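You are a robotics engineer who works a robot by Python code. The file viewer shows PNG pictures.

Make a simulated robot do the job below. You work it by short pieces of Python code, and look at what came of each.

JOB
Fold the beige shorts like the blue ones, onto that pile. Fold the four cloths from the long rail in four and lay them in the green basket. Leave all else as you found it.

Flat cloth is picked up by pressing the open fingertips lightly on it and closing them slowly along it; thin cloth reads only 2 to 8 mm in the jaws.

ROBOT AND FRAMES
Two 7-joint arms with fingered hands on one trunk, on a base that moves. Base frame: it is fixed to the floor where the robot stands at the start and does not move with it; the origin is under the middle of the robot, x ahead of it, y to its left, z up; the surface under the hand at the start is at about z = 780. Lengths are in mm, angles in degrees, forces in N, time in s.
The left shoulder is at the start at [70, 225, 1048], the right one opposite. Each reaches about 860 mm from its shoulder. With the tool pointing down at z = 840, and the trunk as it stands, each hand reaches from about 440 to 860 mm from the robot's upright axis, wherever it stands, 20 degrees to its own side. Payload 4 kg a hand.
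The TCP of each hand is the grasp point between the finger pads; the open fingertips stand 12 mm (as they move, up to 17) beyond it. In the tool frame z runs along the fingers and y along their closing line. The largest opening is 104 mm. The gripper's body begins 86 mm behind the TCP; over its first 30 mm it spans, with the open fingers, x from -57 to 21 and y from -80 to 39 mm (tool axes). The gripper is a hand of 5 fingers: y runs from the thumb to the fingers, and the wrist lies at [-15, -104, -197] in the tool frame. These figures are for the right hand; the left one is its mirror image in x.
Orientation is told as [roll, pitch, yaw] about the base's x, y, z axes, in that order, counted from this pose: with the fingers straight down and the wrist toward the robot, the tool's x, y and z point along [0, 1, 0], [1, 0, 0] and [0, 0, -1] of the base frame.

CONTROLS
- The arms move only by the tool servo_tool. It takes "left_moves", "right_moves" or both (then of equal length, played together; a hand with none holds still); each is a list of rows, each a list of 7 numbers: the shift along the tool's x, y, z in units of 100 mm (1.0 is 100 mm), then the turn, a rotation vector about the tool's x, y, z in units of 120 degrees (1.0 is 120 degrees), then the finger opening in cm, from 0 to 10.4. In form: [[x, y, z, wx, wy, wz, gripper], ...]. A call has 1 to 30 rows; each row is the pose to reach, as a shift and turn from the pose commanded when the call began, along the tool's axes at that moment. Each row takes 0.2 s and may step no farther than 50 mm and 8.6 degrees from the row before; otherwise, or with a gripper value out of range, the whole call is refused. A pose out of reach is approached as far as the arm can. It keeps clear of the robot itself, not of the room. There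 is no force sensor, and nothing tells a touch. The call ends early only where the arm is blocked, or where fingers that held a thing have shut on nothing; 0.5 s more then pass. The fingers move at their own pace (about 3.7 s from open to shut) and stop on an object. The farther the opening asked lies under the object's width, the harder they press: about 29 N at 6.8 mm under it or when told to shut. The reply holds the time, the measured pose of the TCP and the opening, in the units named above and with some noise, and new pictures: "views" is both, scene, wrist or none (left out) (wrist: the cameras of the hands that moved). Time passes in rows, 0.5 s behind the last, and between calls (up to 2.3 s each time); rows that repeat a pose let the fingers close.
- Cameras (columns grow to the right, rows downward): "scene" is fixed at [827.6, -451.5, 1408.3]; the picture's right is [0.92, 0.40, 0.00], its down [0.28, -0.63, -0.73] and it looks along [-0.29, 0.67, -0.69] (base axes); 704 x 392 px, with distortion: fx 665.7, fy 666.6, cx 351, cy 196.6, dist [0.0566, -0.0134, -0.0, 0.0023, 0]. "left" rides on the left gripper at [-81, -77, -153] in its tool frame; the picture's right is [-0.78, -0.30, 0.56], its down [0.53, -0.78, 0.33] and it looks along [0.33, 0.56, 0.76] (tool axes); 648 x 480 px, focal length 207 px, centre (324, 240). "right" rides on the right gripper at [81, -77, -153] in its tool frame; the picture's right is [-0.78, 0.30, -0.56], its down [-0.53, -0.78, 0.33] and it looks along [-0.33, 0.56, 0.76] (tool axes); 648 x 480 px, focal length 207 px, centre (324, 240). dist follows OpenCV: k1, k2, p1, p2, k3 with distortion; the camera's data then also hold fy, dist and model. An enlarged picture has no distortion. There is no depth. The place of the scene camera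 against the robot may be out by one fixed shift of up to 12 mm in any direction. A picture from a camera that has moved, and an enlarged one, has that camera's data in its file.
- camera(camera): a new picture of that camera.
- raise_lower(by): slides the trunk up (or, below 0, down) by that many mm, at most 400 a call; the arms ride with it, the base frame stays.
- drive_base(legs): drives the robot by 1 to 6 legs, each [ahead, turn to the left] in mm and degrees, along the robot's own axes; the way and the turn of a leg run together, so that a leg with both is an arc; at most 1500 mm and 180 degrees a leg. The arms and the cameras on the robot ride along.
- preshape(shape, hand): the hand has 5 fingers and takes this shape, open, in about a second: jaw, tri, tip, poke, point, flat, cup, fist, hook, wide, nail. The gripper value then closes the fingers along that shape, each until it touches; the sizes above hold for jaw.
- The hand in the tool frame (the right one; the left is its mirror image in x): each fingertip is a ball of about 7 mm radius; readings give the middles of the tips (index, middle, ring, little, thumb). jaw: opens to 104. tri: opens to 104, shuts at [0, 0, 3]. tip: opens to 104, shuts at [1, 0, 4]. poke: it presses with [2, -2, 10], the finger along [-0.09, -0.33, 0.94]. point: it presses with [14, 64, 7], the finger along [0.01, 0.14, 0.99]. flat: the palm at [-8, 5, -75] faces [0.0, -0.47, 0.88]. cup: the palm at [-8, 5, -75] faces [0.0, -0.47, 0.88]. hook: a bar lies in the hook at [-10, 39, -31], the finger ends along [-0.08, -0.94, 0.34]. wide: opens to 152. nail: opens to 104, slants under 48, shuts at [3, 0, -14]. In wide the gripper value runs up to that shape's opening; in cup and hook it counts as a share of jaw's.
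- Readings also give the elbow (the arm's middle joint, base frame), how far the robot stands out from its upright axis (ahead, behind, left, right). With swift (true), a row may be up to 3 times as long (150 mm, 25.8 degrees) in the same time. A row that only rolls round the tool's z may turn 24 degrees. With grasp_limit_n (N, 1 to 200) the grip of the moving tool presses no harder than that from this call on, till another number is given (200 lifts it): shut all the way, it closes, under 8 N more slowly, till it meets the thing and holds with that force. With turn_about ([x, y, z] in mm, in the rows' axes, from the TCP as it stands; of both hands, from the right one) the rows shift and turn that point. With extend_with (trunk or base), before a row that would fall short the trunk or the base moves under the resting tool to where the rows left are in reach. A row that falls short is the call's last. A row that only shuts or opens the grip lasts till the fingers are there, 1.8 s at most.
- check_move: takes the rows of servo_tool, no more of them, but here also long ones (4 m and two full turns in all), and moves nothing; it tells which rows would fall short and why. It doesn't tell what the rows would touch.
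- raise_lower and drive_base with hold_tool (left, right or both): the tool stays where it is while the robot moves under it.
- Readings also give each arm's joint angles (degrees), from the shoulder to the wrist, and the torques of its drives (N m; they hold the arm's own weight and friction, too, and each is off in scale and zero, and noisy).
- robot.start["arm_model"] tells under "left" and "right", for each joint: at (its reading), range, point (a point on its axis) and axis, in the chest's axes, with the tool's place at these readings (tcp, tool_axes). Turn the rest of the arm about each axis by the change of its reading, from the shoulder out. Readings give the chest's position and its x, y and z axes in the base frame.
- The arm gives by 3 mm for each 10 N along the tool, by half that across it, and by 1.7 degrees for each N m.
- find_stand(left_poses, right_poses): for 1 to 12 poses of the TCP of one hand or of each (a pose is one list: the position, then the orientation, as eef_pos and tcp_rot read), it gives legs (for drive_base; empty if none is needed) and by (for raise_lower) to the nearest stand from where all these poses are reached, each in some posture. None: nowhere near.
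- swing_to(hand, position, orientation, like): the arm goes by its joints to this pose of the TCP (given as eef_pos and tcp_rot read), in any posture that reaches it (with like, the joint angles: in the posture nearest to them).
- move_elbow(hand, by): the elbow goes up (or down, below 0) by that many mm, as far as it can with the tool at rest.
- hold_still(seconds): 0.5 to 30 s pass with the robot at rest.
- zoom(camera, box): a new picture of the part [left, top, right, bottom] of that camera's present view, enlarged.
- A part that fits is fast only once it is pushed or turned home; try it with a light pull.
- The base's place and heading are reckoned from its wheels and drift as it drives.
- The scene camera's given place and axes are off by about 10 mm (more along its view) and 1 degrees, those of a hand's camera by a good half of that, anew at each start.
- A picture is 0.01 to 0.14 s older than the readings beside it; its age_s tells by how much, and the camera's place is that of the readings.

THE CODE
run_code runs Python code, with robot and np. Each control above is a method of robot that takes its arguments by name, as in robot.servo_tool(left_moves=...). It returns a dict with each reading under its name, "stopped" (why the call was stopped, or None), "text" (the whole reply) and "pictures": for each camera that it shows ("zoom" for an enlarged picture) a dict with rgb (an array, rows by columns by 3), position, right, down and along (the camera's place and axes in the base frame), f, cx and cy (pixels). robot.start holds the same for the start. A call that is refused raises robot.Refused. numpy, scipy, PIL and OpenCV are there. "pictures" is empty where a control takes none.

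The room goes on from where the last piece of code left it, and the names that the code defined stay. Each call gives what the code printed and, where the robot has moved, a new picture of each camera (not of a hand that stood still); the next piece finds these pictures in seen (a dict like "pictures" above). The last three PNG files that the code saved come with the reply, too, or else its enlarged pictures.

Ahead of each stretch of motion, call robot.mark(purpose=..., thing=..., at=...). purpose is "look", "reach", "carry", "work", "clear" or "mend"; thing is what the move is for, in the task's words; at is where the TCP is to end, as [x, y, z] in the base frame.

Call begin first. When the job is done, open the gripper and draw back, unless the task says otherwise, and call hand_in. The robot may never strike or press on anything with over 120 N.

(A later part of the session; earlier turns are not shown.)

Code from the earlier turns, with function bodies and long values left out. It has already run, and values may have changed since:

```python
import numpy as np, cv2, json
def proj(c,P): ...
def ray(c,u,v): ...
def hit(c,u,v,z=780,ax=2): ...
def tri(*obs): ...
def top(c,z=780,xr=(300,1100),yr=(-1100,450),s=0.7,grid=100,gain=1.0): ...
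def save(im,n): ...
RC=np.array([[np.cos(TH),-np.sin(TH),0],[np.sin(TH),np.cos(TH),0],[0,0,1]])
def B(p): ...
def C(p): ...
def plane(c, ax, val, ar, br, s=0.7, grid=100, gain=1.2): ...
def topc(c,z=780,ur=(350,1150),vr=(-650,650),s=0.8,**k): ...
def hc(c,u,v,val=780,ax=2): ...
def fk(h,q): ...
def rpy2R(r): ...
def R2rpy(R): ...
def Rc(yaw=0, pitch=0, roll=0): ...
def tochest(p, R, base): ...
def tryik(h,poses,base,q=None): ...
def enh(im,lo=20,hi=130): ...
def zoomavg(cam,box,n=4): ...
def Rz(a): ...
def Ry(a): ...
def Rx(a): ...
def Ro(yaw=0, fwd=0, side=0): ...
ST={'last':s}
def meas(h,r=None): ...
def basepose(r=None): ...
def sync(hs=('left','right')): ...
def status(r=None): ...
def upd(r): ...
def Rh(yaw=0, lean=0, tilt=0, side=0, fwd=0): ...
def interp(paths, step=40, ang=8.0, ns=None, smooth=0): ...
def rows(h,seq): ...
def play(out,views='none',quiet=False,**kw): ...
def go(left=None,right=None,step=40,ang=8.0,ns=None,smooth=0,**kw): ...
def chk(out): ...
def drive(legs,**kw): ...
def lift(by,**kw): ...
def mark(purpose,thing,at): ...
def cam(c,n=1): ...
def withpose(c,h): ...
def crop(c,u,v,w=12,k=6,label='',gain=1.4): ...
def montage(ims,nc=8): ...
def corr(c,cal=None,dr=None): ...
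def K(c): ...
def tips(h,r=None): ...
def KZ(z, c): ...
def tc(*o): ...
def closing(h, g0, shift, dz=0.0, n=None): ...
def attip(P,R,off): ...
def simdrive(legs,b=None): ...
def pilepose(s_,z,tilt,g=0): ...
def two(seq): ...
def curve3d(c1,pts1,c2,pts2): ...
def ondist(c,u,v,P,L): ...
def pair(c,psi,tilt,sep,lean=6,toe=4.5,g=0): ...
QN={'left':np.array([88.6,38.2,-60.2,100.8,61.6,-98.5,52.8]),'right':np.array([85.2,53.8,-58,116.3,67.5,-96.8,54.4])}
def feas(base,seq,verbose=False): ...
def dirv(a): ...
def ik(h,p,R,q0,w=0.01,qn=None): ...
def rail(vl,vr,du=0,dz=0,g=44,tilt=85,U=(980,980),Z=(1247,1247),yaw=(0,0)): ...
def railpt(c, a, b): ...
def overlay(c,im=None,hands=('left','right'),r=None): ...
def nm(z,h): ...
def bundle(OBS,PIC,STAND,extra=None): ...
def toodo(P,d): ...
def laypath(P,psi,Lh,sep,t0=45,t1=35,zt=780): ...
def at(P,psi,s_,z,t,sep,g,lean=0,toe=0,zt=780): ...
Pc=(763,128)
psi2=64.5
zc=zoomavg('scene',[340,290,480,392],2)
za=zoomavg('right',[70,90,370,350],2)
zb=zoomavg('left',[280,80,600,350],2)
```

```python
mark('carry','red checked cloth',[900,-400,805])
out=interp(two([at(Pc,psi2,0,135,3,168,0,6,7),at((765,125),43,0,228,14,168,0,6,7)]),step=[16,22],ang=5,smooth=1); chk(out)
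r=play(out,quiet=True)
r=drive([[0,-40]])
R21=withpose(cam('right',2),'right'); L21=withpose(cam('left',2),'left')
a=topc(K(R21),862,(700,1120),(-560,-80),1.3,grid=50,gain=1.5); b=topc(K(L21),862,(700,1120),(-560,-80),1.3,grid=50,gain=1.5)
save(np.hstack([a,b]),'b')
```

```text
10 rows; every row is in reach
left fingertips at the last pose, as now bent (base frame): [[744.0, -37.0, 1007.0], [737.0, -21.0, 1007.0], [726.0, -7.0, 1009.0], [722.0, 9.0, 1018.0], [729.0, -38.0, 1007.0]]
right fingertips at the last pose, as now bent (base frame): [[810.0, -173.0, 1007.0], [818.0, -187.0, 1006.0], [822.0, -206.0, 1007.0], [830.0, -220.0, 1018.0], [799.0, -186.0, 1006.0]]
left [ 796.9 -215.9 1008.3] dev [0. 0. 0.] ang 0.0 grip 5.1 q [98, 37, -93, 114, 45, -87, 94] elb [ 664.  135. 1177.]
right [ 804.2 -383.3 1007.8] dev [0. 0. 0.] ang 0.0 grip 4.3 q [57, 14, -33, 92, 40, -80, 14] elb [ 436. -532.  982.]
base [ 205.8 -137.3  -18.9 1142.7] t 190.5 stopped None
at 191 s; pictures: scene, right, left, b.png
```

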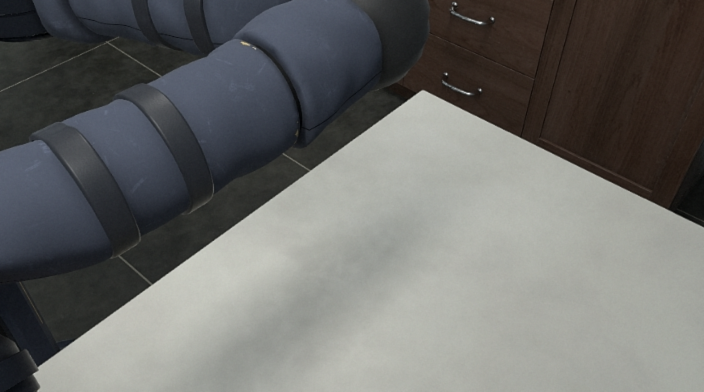

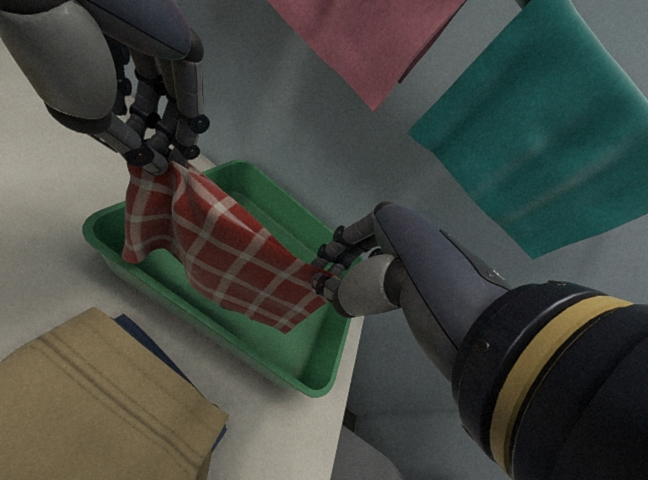

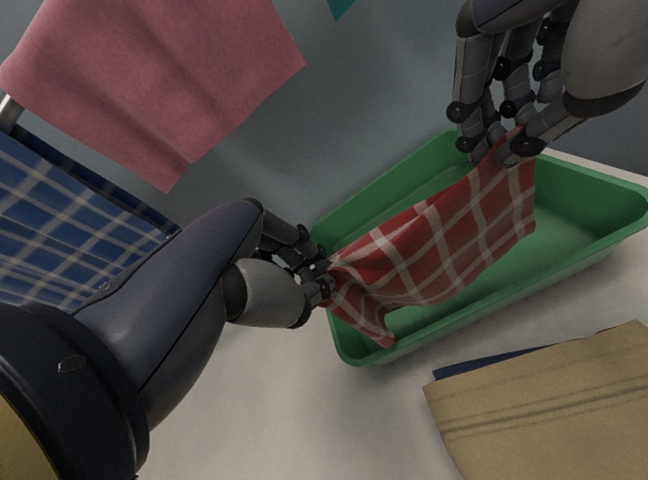

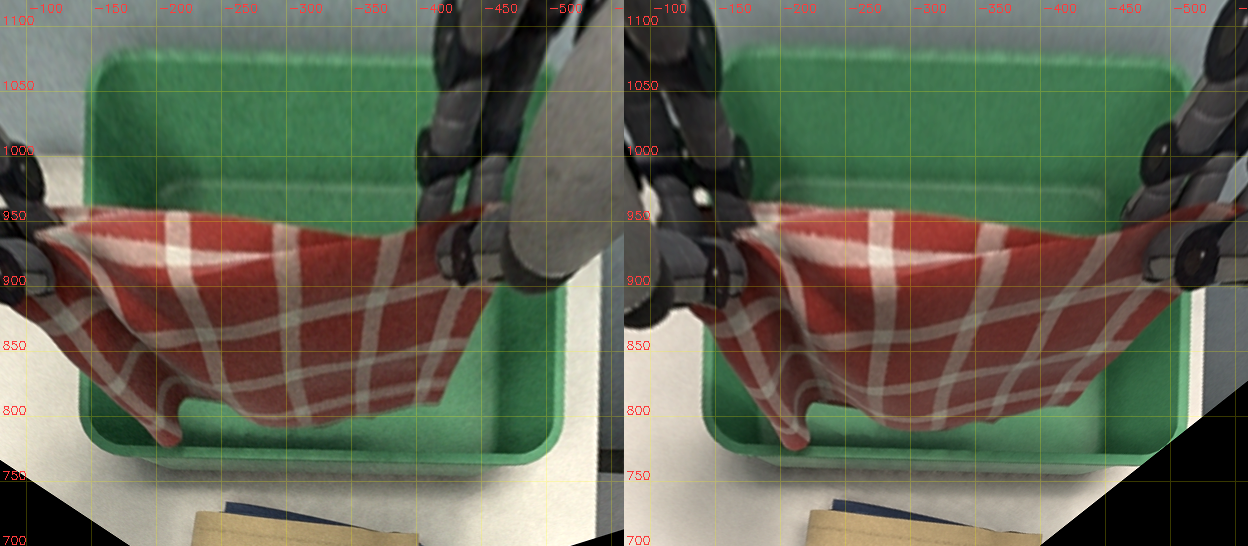

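```python
print('rim',tc((K(R21),84,228),(K(L21),349,365)))
for z in (870,880,890): print(z,hc(K(R21),284,332,z),hc(K(L21),385,346,z),hc(K(L21),534,231,z))
def bask(u,z,t,g=0,v=-328,sep=168,psi=0): return pair([u,v,z],psi,t,sep,6,7,g)
seqB=[bask(900,1000,18),bask(1000,945,24),bask(1014,915,24),bask(992,897,24),bask(950,858,20),bask(912,822,16),bask(900,803,15)]
for b in [(249,-149,-13,1142),(230,-145,-12,1142)]: print(feas(b,seqB,False),feas(b,[seqB[2],seqB[-1]],True))
```

```text
rim ([783.0, -148.0, 853.0], [0.5, 0.5])
870 [ 808.1 -411.9  870. ] [ 775.7 -208.6  870. ] [ 805.6 -417.2  870. ]
880 [ 803.3 -409.1  880. ] [ 772.3 -211.2  880. ] [ 801.1 -412.   880. ]
890 [ 798.6 -406.3  890. ] [ 769.  -213.7  890. ] [ 796.7 -406.7  890. ]
left [1014. -244.  915.] e 0 [ 72.  18. -75.  71.  17. -59.  70.] elb [ 684.   70. 1046.]
left [ 900. -244.  803.] e 0 [ 60.  22. -78.  87.  13. -68.  80.] elb [657.  98. 988.]
right [1014. -412.  915.] e 0 [ 72.  19. -69.  53.  54. -32.  18.] elb [ 544. -539. 1051.]
right [ 900. -412.  803.] e 0 [ 57.  31. -68.  78.  41. -38.  33.] elb [ 474. -592.  991.]
(0, 31) (0, 31)
left [1014. -244.  915.] e 0 [ 73.  14. -75.  62.  19. -55.  68.] elb [ 663.   57. 1052.]
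left [ 900. -244.  803.] e 0 [ 61.  19. -79.  81.  14. -65.  78.] elb [638.  91. 992.]
right [1014. -412.  915.] e 0 [ 73.  16. -67.  46.  59. -30.  11.] elb [ 539. -518. 1055.]
right [ 900. -412.  803.] e 0 [ 57.  30. -66.  73.  43. -37.  29.] elb [ 468. -578.  990.]
(0, 24) (0, 24)
at 191 s; pictures: none, as the robot has not moved
```

```python
r=drive([[38,6]])
seqB=[bask(905,1002,20),bask(1000,950,27),bask(1021,920,28)]
out=interp(two(seqB),step=[25,20,12],ang=5,smooth=1); chk(out)
r=play(out)
```

```text
left [ 840.4 -165.1 1007. ] dev [0. 0. 0.] ang 0.0 grip 5.1 q [98, 37, -93, 114, 45, -87, 94] elb [ 670.  170. 1177.]
right [ 864.8 -330.6 1006. ] dev [0. 0. 0.] ang 0.0 grip 4.3 q [57, 14, -33, 92, 40, -80, 15] elb [ 512. -517.  981.]
base [ 240.7 -145.6  -13.6 1142.6] t 194.1 stopped None
15 rows; every row is in reach
left fingertips at the last pose, as now bent (base frame): [[907.0, -550.0, 924.0], [913.0, -532.0, 923.0], [914.0, -515.0, 925.0], [919.0, -499.0, 934.0], [896.0, -540.0, 920.0]]
right fingertips at the last pose, as now bent (base frame): [[862.0, -692.0, 923.0], [859.0, -711.0, 923.0], [848.0, -726.0, 923.0], [842.0, -741.0, 934.0], [846.0, -696.0, 919.0]]
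left [1019.  -244.1  921.1] dev [-2.  -0.1  1.1] ang 0.1 grip 5.1 q [85, 19, -100, 69, 22, -53, 88] elb [ 690.   69. 1112.]
right [1019.1 -412.2  921.3] dev [-1.9 -0.2  1.3] ang 0.2 grip 4.1 q [60, 8, -32, 51, 37, -38, -4] elb [ 534. -481.  993.]
base [ 240.5 -145.5  -13.6 1142.7] t 197.7 stopped None
at 198 s; pictures: scene, right, left
```

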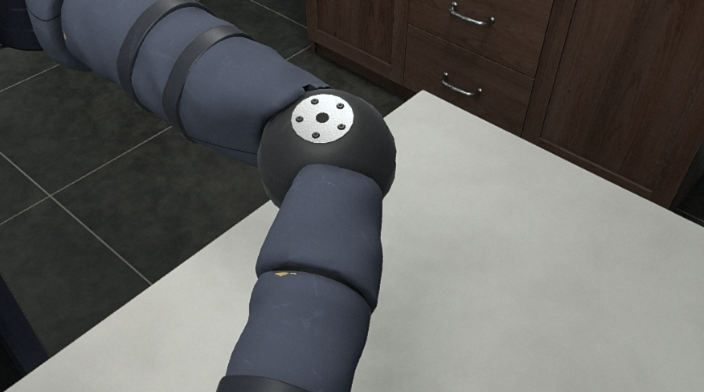

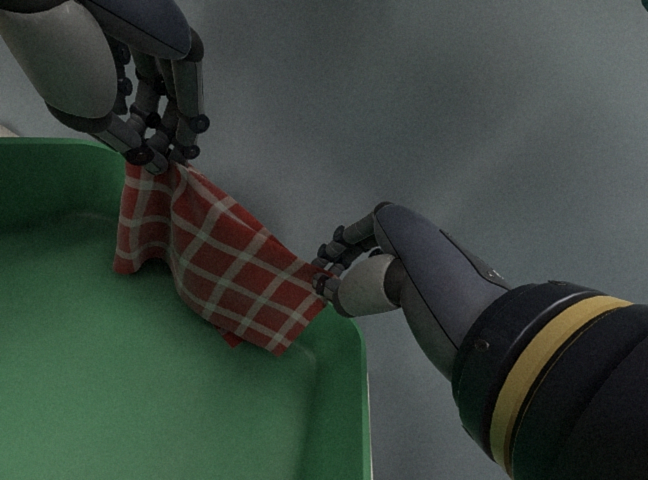

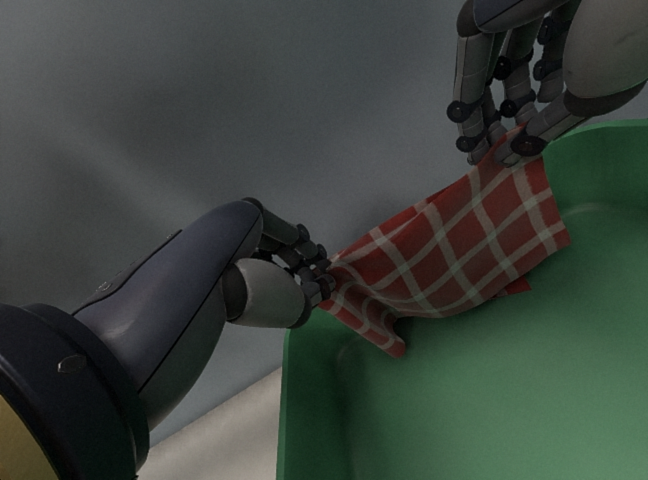

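```python
R22=withpose(cam('right',3),'right'); L22=withpose(cam('left',3),'left')
za=zoomavg('right',[100,150,360,370],4); zb=zoomavg('left',[310,130,590,370],4)
save(enh(za['rgb'],0,100),'a'); save(enh(zb['rgb'],0,100),'b')
print('odd corner',tc((K(R22),232,347),(K(L22),531,290)),'right corner',tc((K(R22),278,357),(K(L22),571,244)),'left',tc((K(R22),117,273),(K(L22),400,357)))
for z in (785,795): print(z,hc(K(R22),232,347,z),hc(K(L22),531,290,z),hc(K(R22),278,357,z),hc(K(L22),400,357,z))
```

```text
odd corner ([1004.0, -390.0, 784.0], [1.2, 1.2]) right corner ([1014.0, -441.0, 797.0], [0.8, 0.8]) left ([1017.0, -245.0, 775.0], [0.5, 0.5])
785 [1005.3 -389.8  785. ] [1002.5 -388.9  785. ] [1022.8 -445.8  785. ] [1010.4 -246.8  785. ]
795 [ 999.4 -388.4  795. ] [ 997.2 -385.   795. ] [1016.2 -442.1  795. ] [1004.7 -249.   795. ]
at 198 s; pictures: a.png, b.png
```

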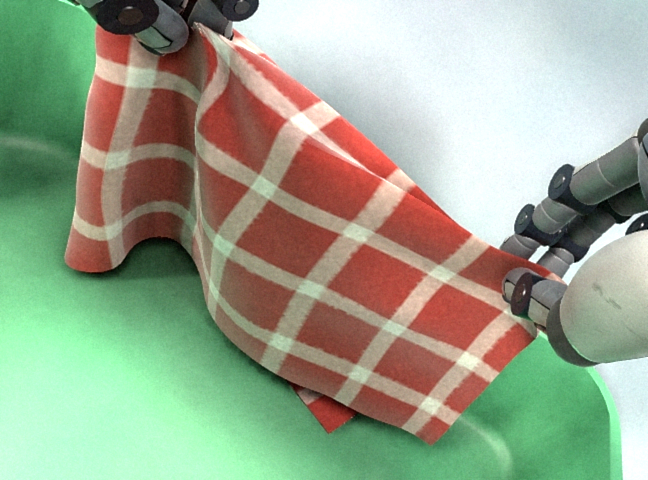

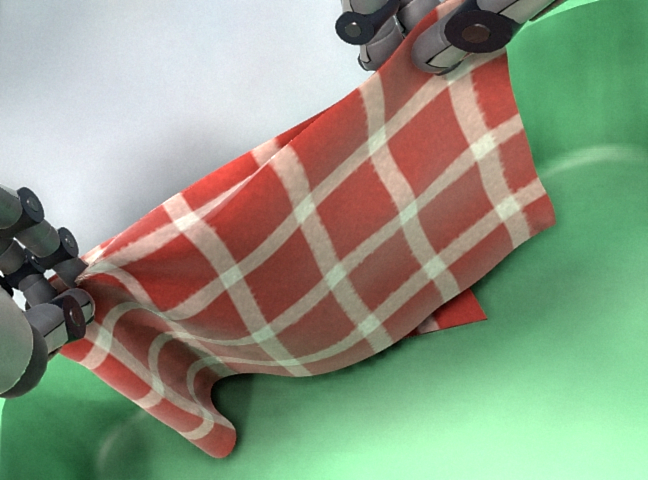

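```python
mark('look','red checked cloth',[880,-412,1060])
out=interp(two([bask(1008,965,28),bask(945,1035,42),bask(885,1065,60)]),step=[20,25,25],ang=5,smooth=1); chk(out)
r=play(out)
R23=withpose(cam('right',3),'right'); L23=withpose(cam('left',3),'left')
save(np.hstack([enh(L23['rgb'],0,150),enh(R23['rgb'],0,130)]),'a')
```

```text
11 rows; every row is in reach
left fingertips at the last pose, as now bent (base frame): [[775.0, -508.0, 1075.0], [780.0, -491.0, 1074.0], [781.0, -474.0, 1073.0], [782.0, -456.0, 1081.0], [767.0, -500.0, 1063.0]]
right fingertips at the last pose, as now bent (base frame): [[730.0, -651.0, 1074.0], [727.0, -669.0, 1074.0], [717.0, -685.0, 1071.0], [705.0, -698.0, 1080.0], [718.0, -655.0, 1063.0]]
left [ 882.5 -244.5 1066.6] dev [-2.5 -0.5  1.6] ang 0.3 grip 5.0 q [93, 25, -105, 110, -8, -91, 101] elb [ 688.  106. 1153.]
right [ 882.  -412.7 1067.1] dev [-3.  -0.7  2.1] ang 0.2 grip 3.9 q [35, 20, -21, 106, 19, -34, 11] elb [ 422. -529.  895.]
base [ 240.5 -145.5  -13.6 1141.1] t 201.0 stopped None
at 202 s; pictures: scene, right, left, a.png
```

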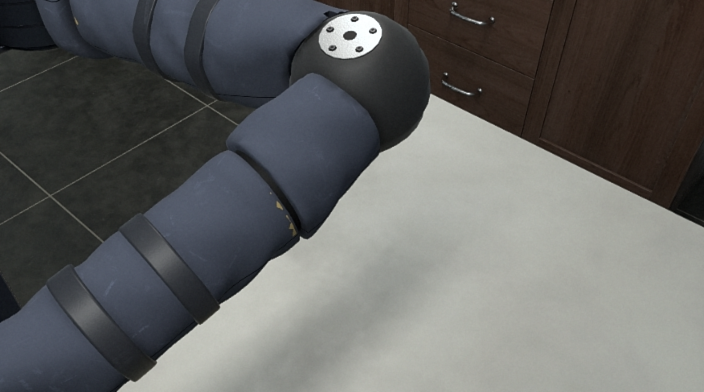

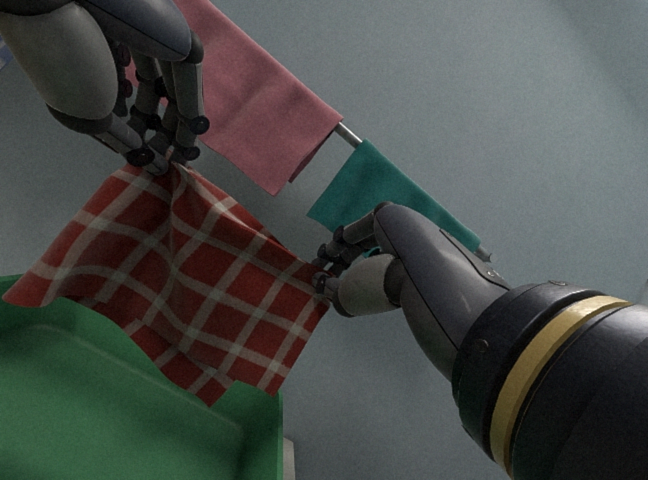

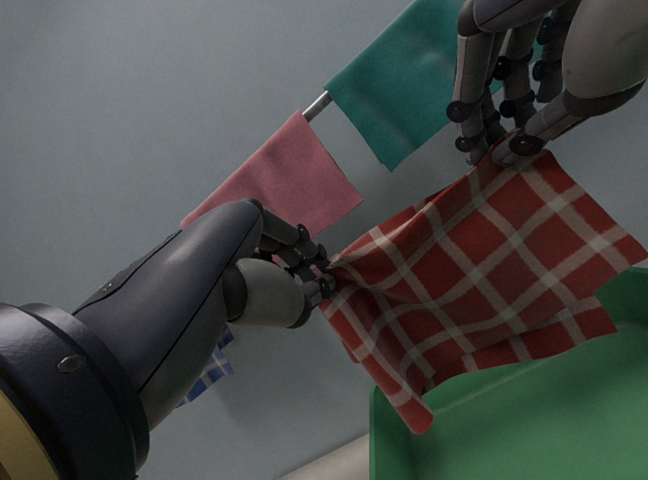

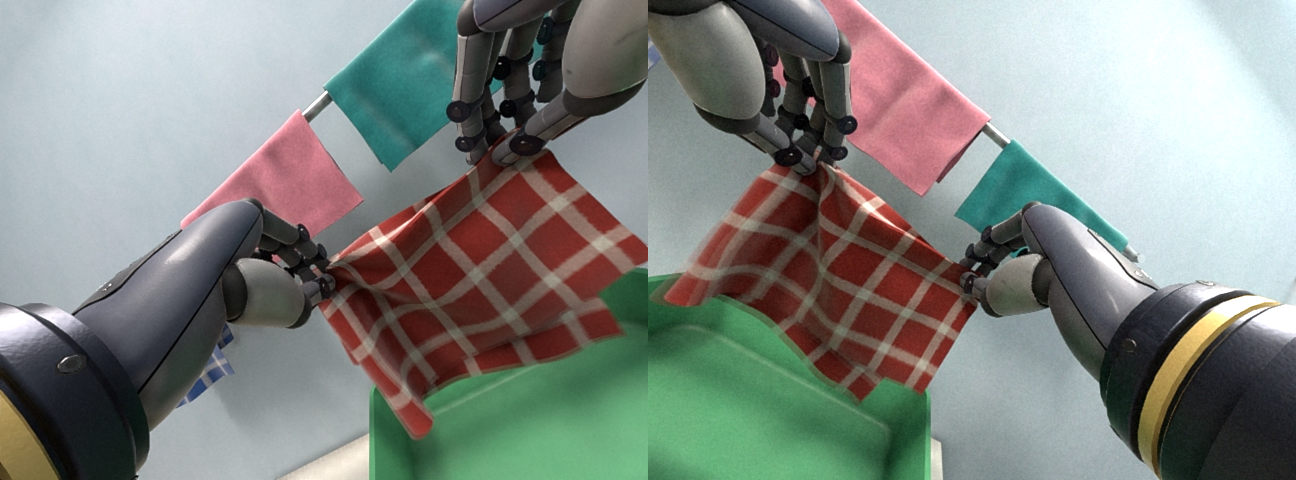

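```python
mark('mend','red checked cloth',[885,-409,1030])
r=upd(robot.move_elbow(hand='right',by=110)); print(r['stopped'],C(r['right_elbow']))
def rolled(w,ang):
    # turn the pair about the left pinch, round the u axis: the right hand goes down
    (pl,Rl,g),(pr,Rr,g2)=w; M=Rx(ang); return (pl,Rx(ang*0.3)@Rl,g),(pl+M@(pr-pl),M@Rr,g2)
w=rolled(bask(885,1065,55),12); print(w[1][0])
r=play(interp(two([w]),step=7,ang=3))
r=upd(robot.hold_still(seconds=1.0))
R24=withpose(cam('right',1),'right'); L24=withpose(cam('left',1),'left')
save(np.hstack([enh(L24['rgb'],0,150),enh(R24['rgb'],0,130)]),'a')
```

```text
None [ 418.9 -637.9 1010. ]
[ 885.  -408.3 1030.1]
left [ 883.2 -244.9 1066.2] dev [-1.8 -0.9  1.2] ang 0.3 grip 5.0 q [94, 25, -103, 110, -1, -89, 96] elb [ 687.  104. 1162.]
right [ 883.1 -408.5 1031.3] dev [-1.9 -0.2  1.2] ang 0.4 grip 3.9 q [50, 41, -53, 104, -9, -30, 77] elb [ 412. -627.  984.]
base [ 240.5 -145.5  -13.6 1142. ] t 204.8 stopped None
at 206 s; pictures: scene, right, left, a.png
```

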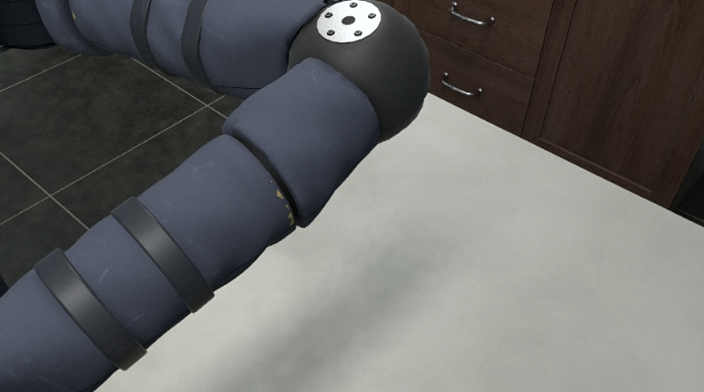

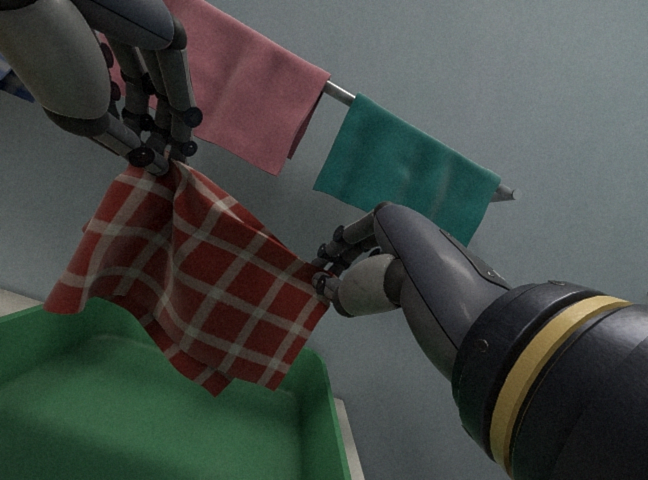

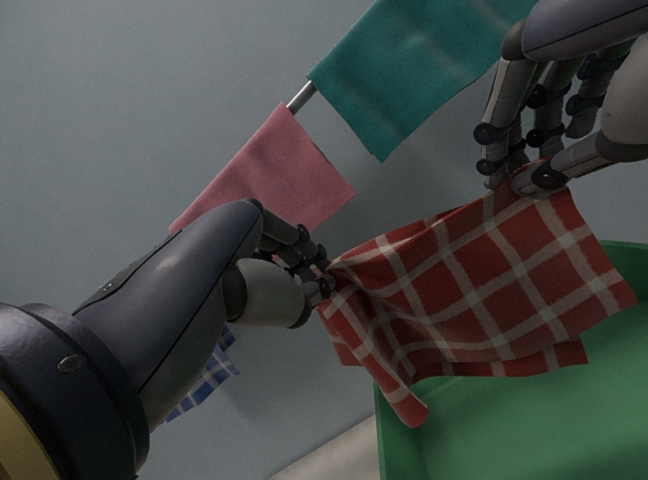

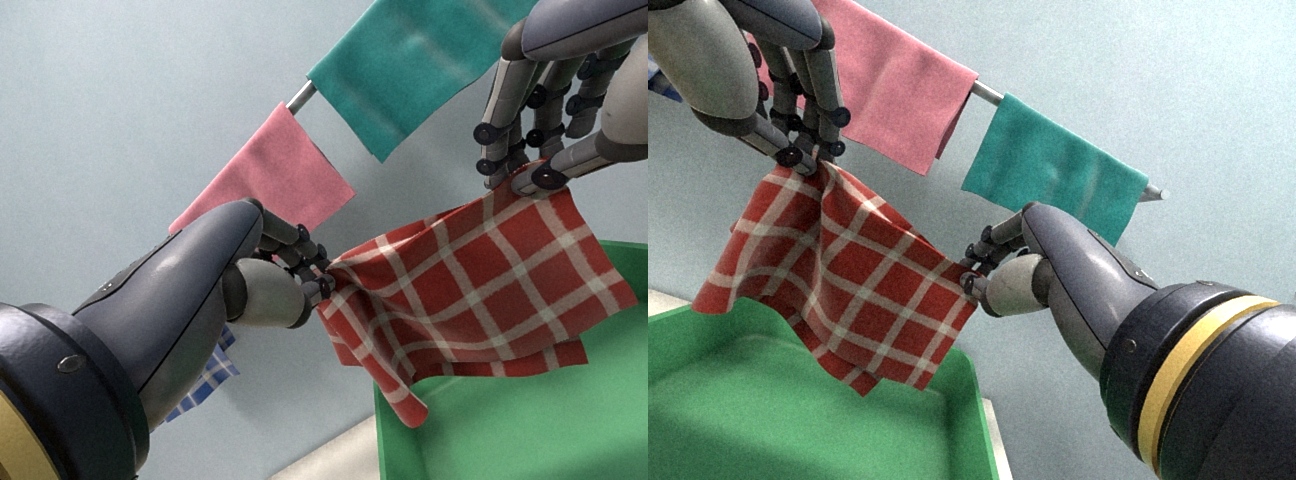

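```python
print('outer',tc((K(R24),272,390),(K(L24),638,302)),'inner',tc((K(R24),217,397),(K(L24),589,364)),'fold corner',tc((K(R24),47,308),(K(L24),420,428)))
print('before',tc((K(R23),272,395),(K(L23),648,262)),tc((K(R23),213,402),(K(L23),621,334)))
za=zoomavg('right',[30,140,350,410],1); zb=zoomavg('left',[300,150,648,440],1)
save(enh(za['rgb'],0,110),'a'); save(enh(zb['rgb'],0,120),'b')
```

```text
outer ([883.0, -409.0, 917.0], [0.1, 0.1]) inner ([900.0, -366.0, 880.0], [1.5, 1.5]) fold corner ([854.0, -241.0, 948.0], [1.3, 1.3])
before ([898.0, -442.0, 946.0], [2.2, 2.2]) ([894.0, -398.0, 917.0], [3.7, 3.7])
at 206 s; pictures: a.png, b.png
```

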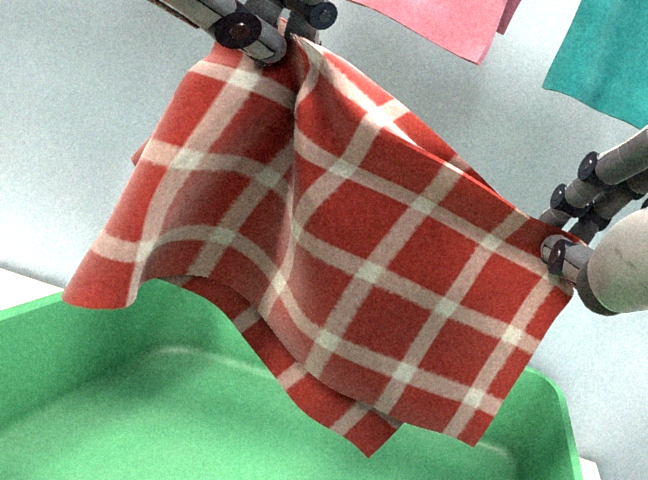

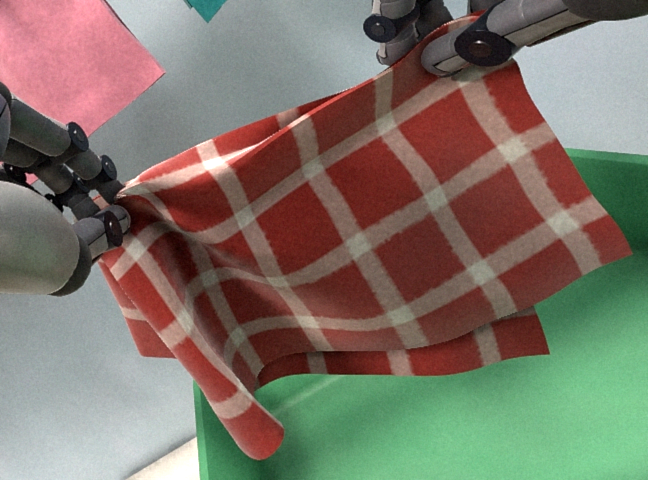

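```python
def laypath2(P,psi,Lh,sep,t0=40,t1=22):
    h=Lh/2; n=Lh-8; f=lambda s_,z,t: at(P,psi,s_,z,t,sep,0)
    return [f(h+10,n+28,t0),f(h+8,n+2,t0),f(h-14,n-16,t0),f(h-0.5*Lh,0.55*n,(t0+t1)/2+3),f(-h+22,48,t1+3),f(-h+6,19,t1)]
res=[]
for P in [(790,60),(810,60),(800,90)]:
  for psi in (-5,-12,-20):
    for hd in (15,25):
      for cz in (1060,1142):
        b=(240,-145,hd,cz); lp=laypath2(P,psi,212,240)
        a=feas(b,[lp[0],lp[3],lp[-1],at(P,psi,-125,35,15,240,0)]); c=feas(b,[at(P,psi+90,0,13,2,160,0,6,7),at(P,psi+90,0,150,8,160,0,6,7)])
        res.append((min(a[1],c[1])-a[0]-c[0],P,psi,hd,cz,a,c))
for x in sorted(res,key=lambda x:-x[0])[:12]: print(x)
```

```text
(15, (790, 60), -5, 15, 1060, (0, 15), (0, 16))
(14, (810, 60), -12, 15, 1060, (0, 14), (0, 17))
(14, (800, 90), -5, 25, 1060, (0, 14), (0, 22))
(13, (810, 60), -5, 25, 1060, (0, 13), (0, 17))
(13, (800, 90), -12, 25, 1060, (0, 13), (0, 25))
(12, (790, 60), -12, 15, 1060, (0, 12), (0, 21))
(12, (810, 60), -12, 25, 1060, (0, 12), (0, 22))
(12, (800, 90), -12, 15, 1060, (0, 12), (0, 13))
(11, (790, 60), -5, 25, 1060, (0, 11), (0, 19))
(11, (800, 90), -20, 25, 1060, (0, 11), (0, 25))
(10, (810, 60), -20, 15, 1060, (0, 10), (0, 25))
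(9, (790, 60), -12, 25, 1060, (0, 9), (0, 23))
at 206 s; pictures: none, as the robot has not moved
```

```python
PB=(800,75); psi1=-10; psi2=80
def prerot(w,dh):
    # where a pose must be now, to stand at w after the base has turned by dh
    b=np.array([*basepose()[:2],0]); M=Rz(-dh); return tuple((b+M@(p-b),M@R,g) for p,R,g in w)
mark('mend','red checked cloth',at(PB,psi2,0,30,0,168,0,6,7)[1][0])
w=prerot(at(PB,psi2,0,250,4,168,0,6,7),35)
out=interp(two([w]),step=20,ang=6); chk(out)
r=play(out,quiet=True)
r=drive([[0,35]])
r=lift(-55)
out=interp(two([at(PB,psi2,0,160,0,168,0,6,7)]),step=15,ang=4); chk(out)
r=play(out)
```

```text
12 rows; every row is in reach
left fingertips at the last pose, as now bent (base frame): [[675.0, -448.0, 1029.0], [666.0, -432.0, 1028.0], [655.0, -418.0, 1031.0], [651.0, -402.0, 1040.0], [659.0, -449.0, 1031.0]]
right fingertips at the last pose, as now bent (base frame): [[744.0, -580.0, 1028.0], [754.0, -596.0, 1026.0], [758.0, -614.0, 1029.0], [768.0, -627.0, 1040.0], [735.0, -594.0, 1030.0]]
left [ 714.4   90.2 1030.8] dev [0. 0. 0.] ang 0.0 grip 4.8 q [104, 13, -92, 100, 70, -115, 132] elb [ 496.  257. 1221.]
right [ 879.6   61.  1031. ] dev [0. 0. 0.] ang 0.0 grip 0.8 q [118, 10, -144, 54, 2, 53, 120] elb [ 681. -261. 1283.]
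base [ 238.6 -144.1   21.9 1142. ] t 217.5 stopped None
left [714.1  89.1 976.8] dev [0. 0. 0.] ang 0.0 grip 4.8 q [104, 13, -92, 100, 70, -114, 132] elb [ 496.  256. 1166.]
right [879.3  60.3 976.6] dev [0. 0. 0.] ang 0.0 grip 0.7 q [118, 10, -144, 54, 2, 53, 120] elb [ 682. -262. 1228.]
base [ 238.6 -144.1   21.9 1086.7] t 218.9 stopped None
3 rows; every row is in reach
left fingertips at the last pose, as now bent (base frame): [[725.0, -124.0, 936.0], [707.0, -116.0, 935.0], [691.0, -110.0, 938.0], [679.0, -99.0, 947.0], [712.0, -132.0, 939.0]]
right fingertips at the last pose, as now bent (base frame): [[856.0, -193.0, 935.0], [874.0, -202.0, 934.0], [887.0, -214.0, 937.0], [903.0, -218.0, 947.0], [856.0, -209.0, 938.0]]
left [717.2  89.8 938.9] dev [-0.1  0.2 -1.1] ang 0.3 grip 4.8 q [104, 14, -98, 100, 73, -106, 135] elb [ 492.  263. 1164.]
right [883.1  60.2 939.4] dev [ 0.4 -0.2 -0.6] ang 0.2 grip 0.7 q [113, 9, -141, 50, -5, 54, 124] elb [ 689. -250. 1202.]
base [ 238.6 -144.1   21.9 1087.5] t 220.2 stopped None
at 220 s; pictures: scene, right, left
```

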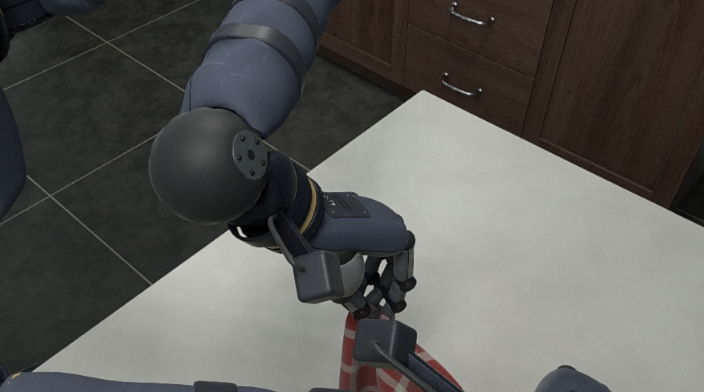

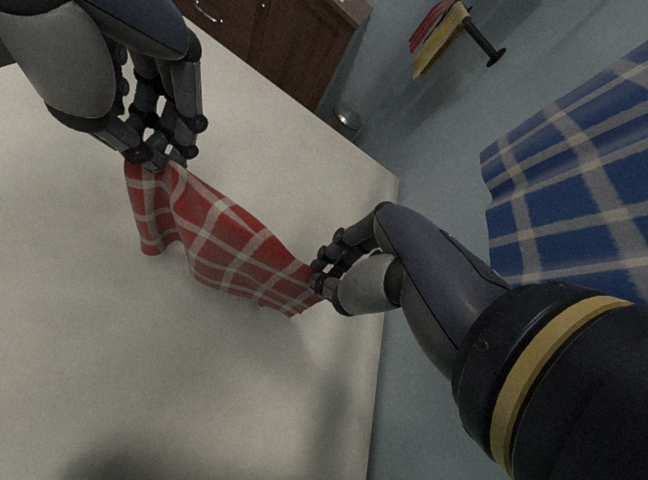

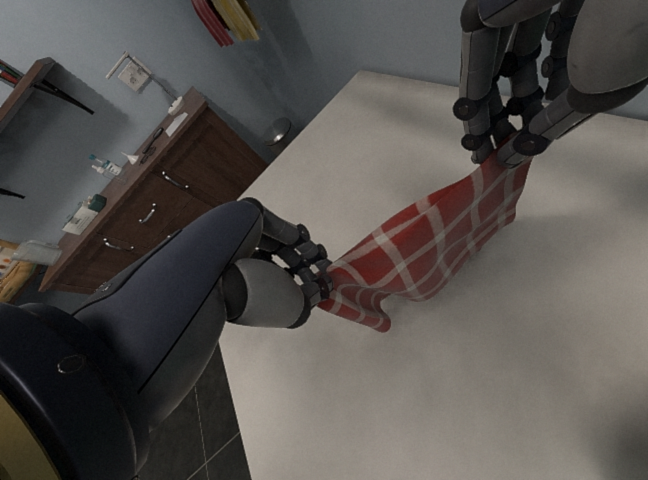

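```python
r=play(interp(two([at(PB,psi2,0,95,0,168,0,6,7)]),step=9))
```

```text
left [717.5  90.1 874.2] dev [ 0.2  0.5 -0.8] ang 0.3 grip 4.8 q [101, 13, -106, 100, 70, -100, 140] elb [ 499.  259. 1145.]
right [882.9  60.2 874.4] dev [ 0.2 -0.2 -0.6] ang 0.2 grip 0.7 q [103, 13, -129, 51, -22, 50, 128] elb [ 707. -265. 1151.]
base [ 238.6 -144.1   21.9 1087.6] t 223.8 stopped None
at 224 s; pictures: scene, right, left
```

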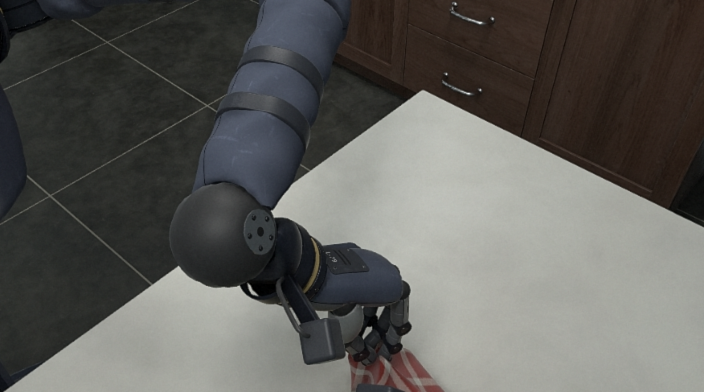

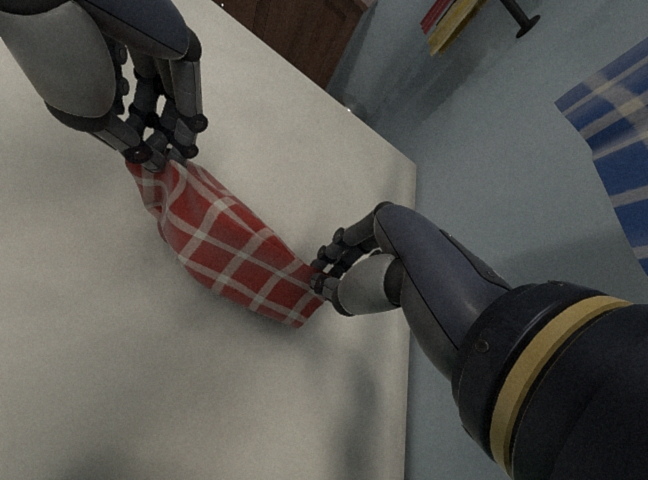

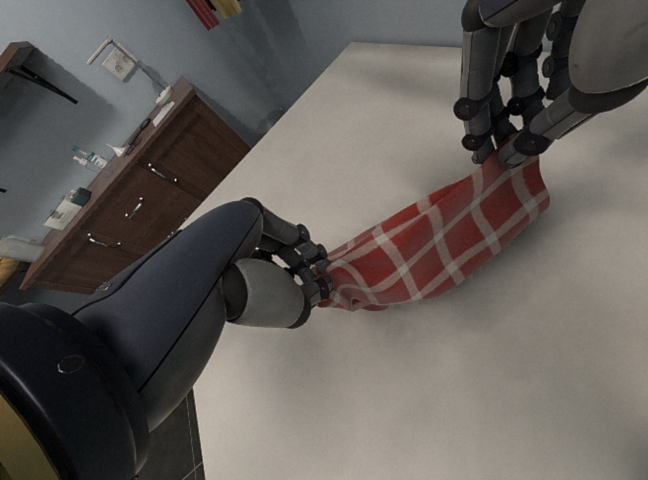

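```python
seq=[at(PB,psi2,-28,72,8,168,0,6,7),at(PB,psi2,-48,42,16,168,0,6,7),at(PB,psi2,-54,26,20,168,0,6,7),
     at(PB,psi2,-44,32,18,168,34,6,7),at(PB,psi2,-66,42,14,168,44,6,7),at(PB,psi2,-50,160,5,180,60,6,7)]
out=interp(two(seq),step=[12,12,8,10,12,25],ang=4,ns=[1,1,1,7,1,1]); chk(out)
r=play(out)
R25=withpose(cam('right',2),'right'); L25=withpose(cam('left',2),'left')
a=topc(K(R25),786,(620,1000),(-100,260),1.7,grid=50,gain=1.5); b=topc(K(L25),786,(620,1000),(-100,260),1.7,grid=50,gain=1.5)
save(np.hstack([a,b]),'b')
```

```text
26 rows; every row is in reach
left fingertips at the last pose, as now bent (base frame): [[696.0, -166.0, 937.0], [679.0, -158.0, 936.0], [663.0, -152.0, 939.0], [650.0, -141.0, 948.0], [684.0, -173.0, 939.0]]
right fingertips at the last pose, as now bent (base frame): [[839.0, -241.0, 936.0], [857.0, -248.0, 935.0], [870.0, -261.0, 937.0], [885.0, -265.0, 948.0], [839.0, -256.0, 938.0]]
left [703.1  41.4 939.3] dev [ 0.4  0.1 -0.7] ang 0.1 grip 59.0 q [112, 4, -106, 100, 81, -104, 144] elb [ 506.  207. 1207.]
right [879.3  11.1 939.7] dev [-0.6  0.9 -0.3] ang 0.2 grip 58.4 q [113, 25, -128, 65, -22, 48, 127] elb [ 703. -337. 1193.]
base [ 238.6 -144.1   21.9 1086.7] t 230.0 stopped None
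at 230 s; pictures: scene, right, left, b.png
```

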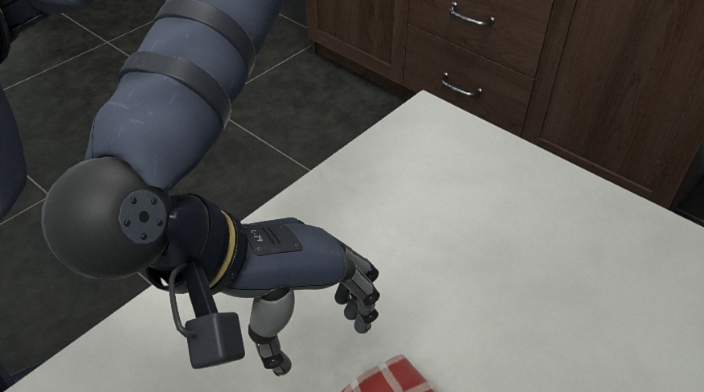

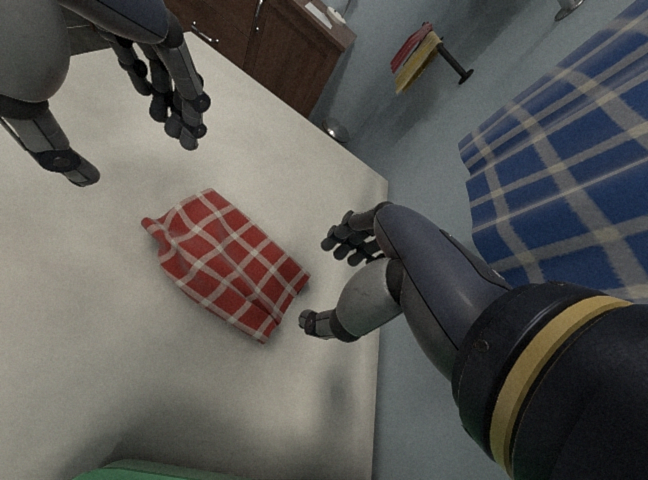

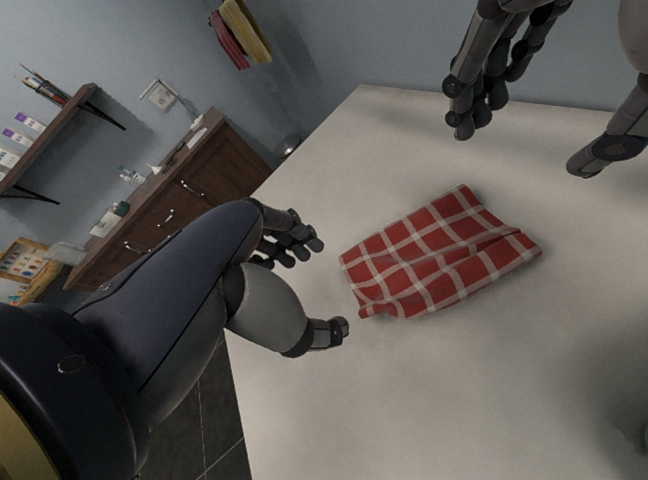

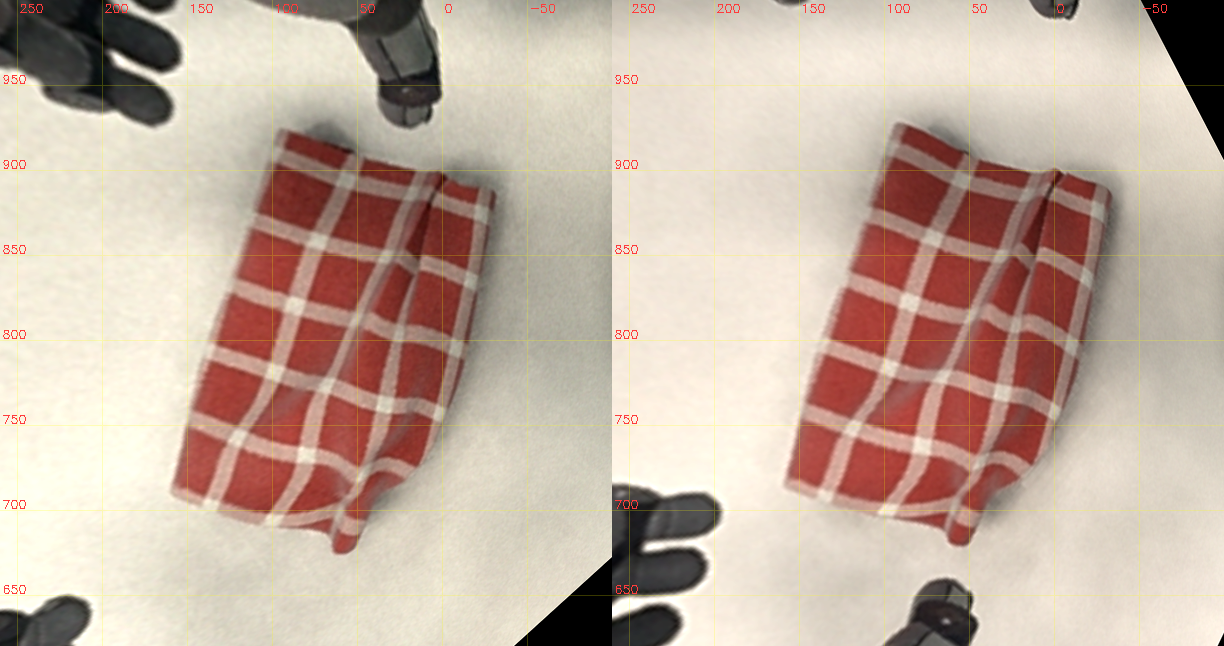

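```python
za=zoomavg('right',[130,175,330,355],3); zb=zoomavg('left',[330,170,550,330],3); zc=zoomavg('scene',[330,340,450,392],2)
save(enh(za['rgb'],0,150),'a'); save(enh(zb['rgb'],0,170),'b'); save(enh(zc['rgb'],0,200),'c')
print('C1',tc((K(R25),210,188),(K(L25),339,257)),'M',tc((K(R25),143,220),(K(L25),361,316)))
```

```text
C1 ([717.0, 140.0, 809.0], [0.4, 0.4]) M ([686.0, 46.0, 812.0], [1.2, 1.2])
at 230 s; pictures: a.png, b.png, c.png
```

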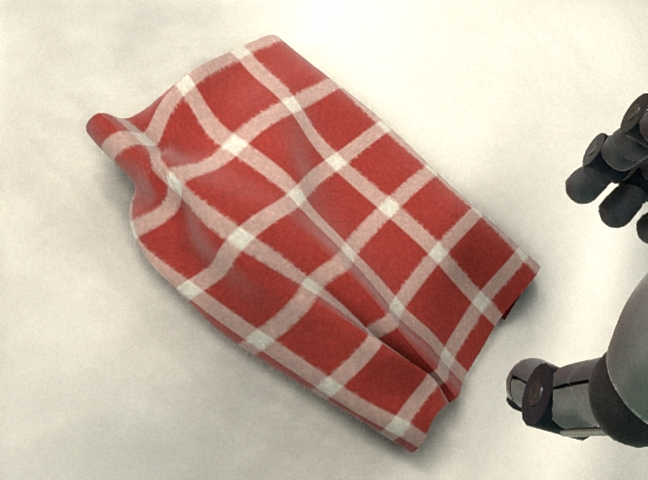

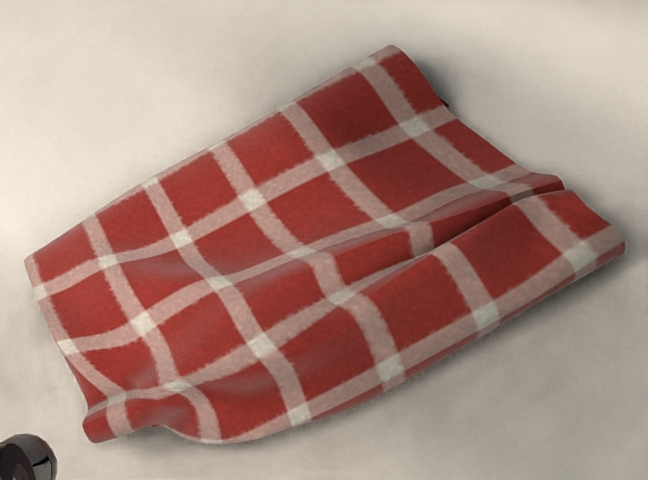

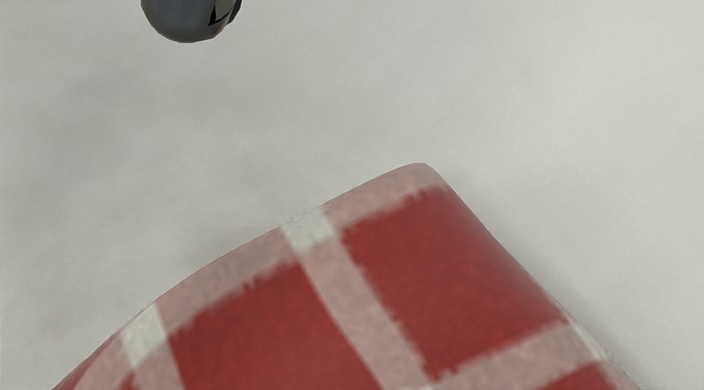

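```python
def jointpath(h,p,R,like=None,show=True):
    b=basepose(); q0=np.array(ST['last'][h+'_joint angles']); pc,Rr,Rb=tochest(p,R,b); q1,e,a=ik(h,pc,Rr,QN[h] if like is None else like)
    print('goal q',q1.round(0),e,a)
    for t in np.linspace(0,1,9):
        pp,RR,pts=fk(h,q0+(q1-q0)*t); o=np.array([b[0],b[1],b[3]])
        if show: print((Rb@pp+o).round(0),'wr',(Rb@pts[5]+o).round(0),'elb',(Rb@pts[3]+o).round(0))
    return q1
q1=jointpath('right',[760,-150,1000],Rh(15,0,15))
def leftonly(seq): return [(w,None) for w in seq]
sc=lambda u,v,z,t=45,g=44,yaw=-12:([u,v,z],Rz(yaw)@Ry(-t)@Rh(0,0),g)
print(feas(basepose(),leftonly([sc(660,135,830),sc(735,120,812),sc(720,230,1130,20)]),True))
```

```text
goal q [104.  59. -88. 137.  54. -90.  84.] 0.0027164420177604376 0.0017496085901806651
[876.  14. 940.] wr [ 902. -108. 1125.] elb [ 700. -334. 1193.]
[865.  64. 973.] wr [ 874. -109. 1115.] elb [ 701. -357. 1186.]
[ 864.   88. 1014.] wr [ 843. -112. 1113.] elb [ 701. -380. 1178.]
[ 867.   87. 1048.] wr [ 810. -117. 1118.] elb [ 698. -402. 1171.]
[ 869.   66. 1065.] wr [ 774. -127. 1126.] elb [ 694. -425. 1163.]
[ 862.   29. 1063.] wr [ 737. -141. 1137.] elb [ 687. -447. 1156.]
[ 841.  -19. 1047.] wr [ 698. -159. 1148.] elb [ 680. -469. 1148.]
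[ 806.  -79. 1023.] wr [ 658. -180. 1158.] elb [ 670. -490. 1141.]
[ 760. -150. 1000.] wr [ 617. -204. 1163.] elb [ 658. -510. 1134.]
left [660 135 830] e 0 [  7.  47. -34. 127.   1. -24.  41.] elb [175. 325. 857.]
left [735 120 812] e 0 [ 20.  37. -42. 114.   3. -23.  38.] elb [248. 304. 836.]
left [ 720  230 1130] e 0 [ 76.  39. -32. 102.  69. -86.  14.] elb [ 386.  373. 1041.]
(0, 17)
at 230 s; pictures: none, as the robot has not moved
```

```python
mark('mend','red checked cloth',[660,135,835])
out=interp({'left':[([660,130,930],Rh(30,0,20),50),sc(655,138,838)]},step=25,ang=7,smooth=1); chk(out)
r=play(out)
def swing(h,p,R,like):
    r=upd(robot.swing_to(hand=h,position=[float(x) for x in B(p)],orientation=[float(x) for x in R2rpy(RC@R)],like=[float(x) for x in like])); sync([h]); status(); return r
r=swing('right',[760,-150,1000],Rh(15,0,15),q1)
L26=withpose(cam('left',3),'left'); R26=withpose(cam('right',3),'right')
zb=zoomavg('left',[290,160,500,320],3); save(enh(zb['rgb'],0,150),'b')
```

```text
14 rows; every row is in reach
left fingertips at the last pose, as now bent (base frame): [[688.0, -83.0, 860.0], [697.0, -69.0, 861.0], [703.0, -52.0, 863.0], [705.0, -36.0, 874.0], [645.0, -52.0, 808.0]]
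left [654.9 138.9 837. ] dev [-0.1  0.9 -1. ] ang 0.2 grip 44.3 q [82, 60, -123, 129, -47, -45, 120] elb [ 281.  412. 1053.]
right [879.5  11.2 939.7] dev [-0.5  1.1 -0.3] ang 0.2 grip 58.4 q [112, 25, -128, 65, -22, 48, 127] elb [ 703. -337. 1193.]
base [ 238.6 -144.1   21.9 1087.1] t 233.3 stopped None
left [655.3 138.3 837.4] dev [ 0.3  0.3 -0.6] ang 0.2 grip 44.3 q [82, 60, -123, 129, -47, -45, 120] elb [ 282.  411. 1053.]
right [ 760.1 -149.3 1000.2] dev [0. 0. 0.] ang 0.0 grip 58.4 q [101, 57, -84, 137, 53, -92, 84] elb [ 666. -507. 1126.]
base [ 238.6 -144.1   21.9 1086.9] t 237.6 stopped None
at 238 s; pictures: scene, right, left, b.png
```

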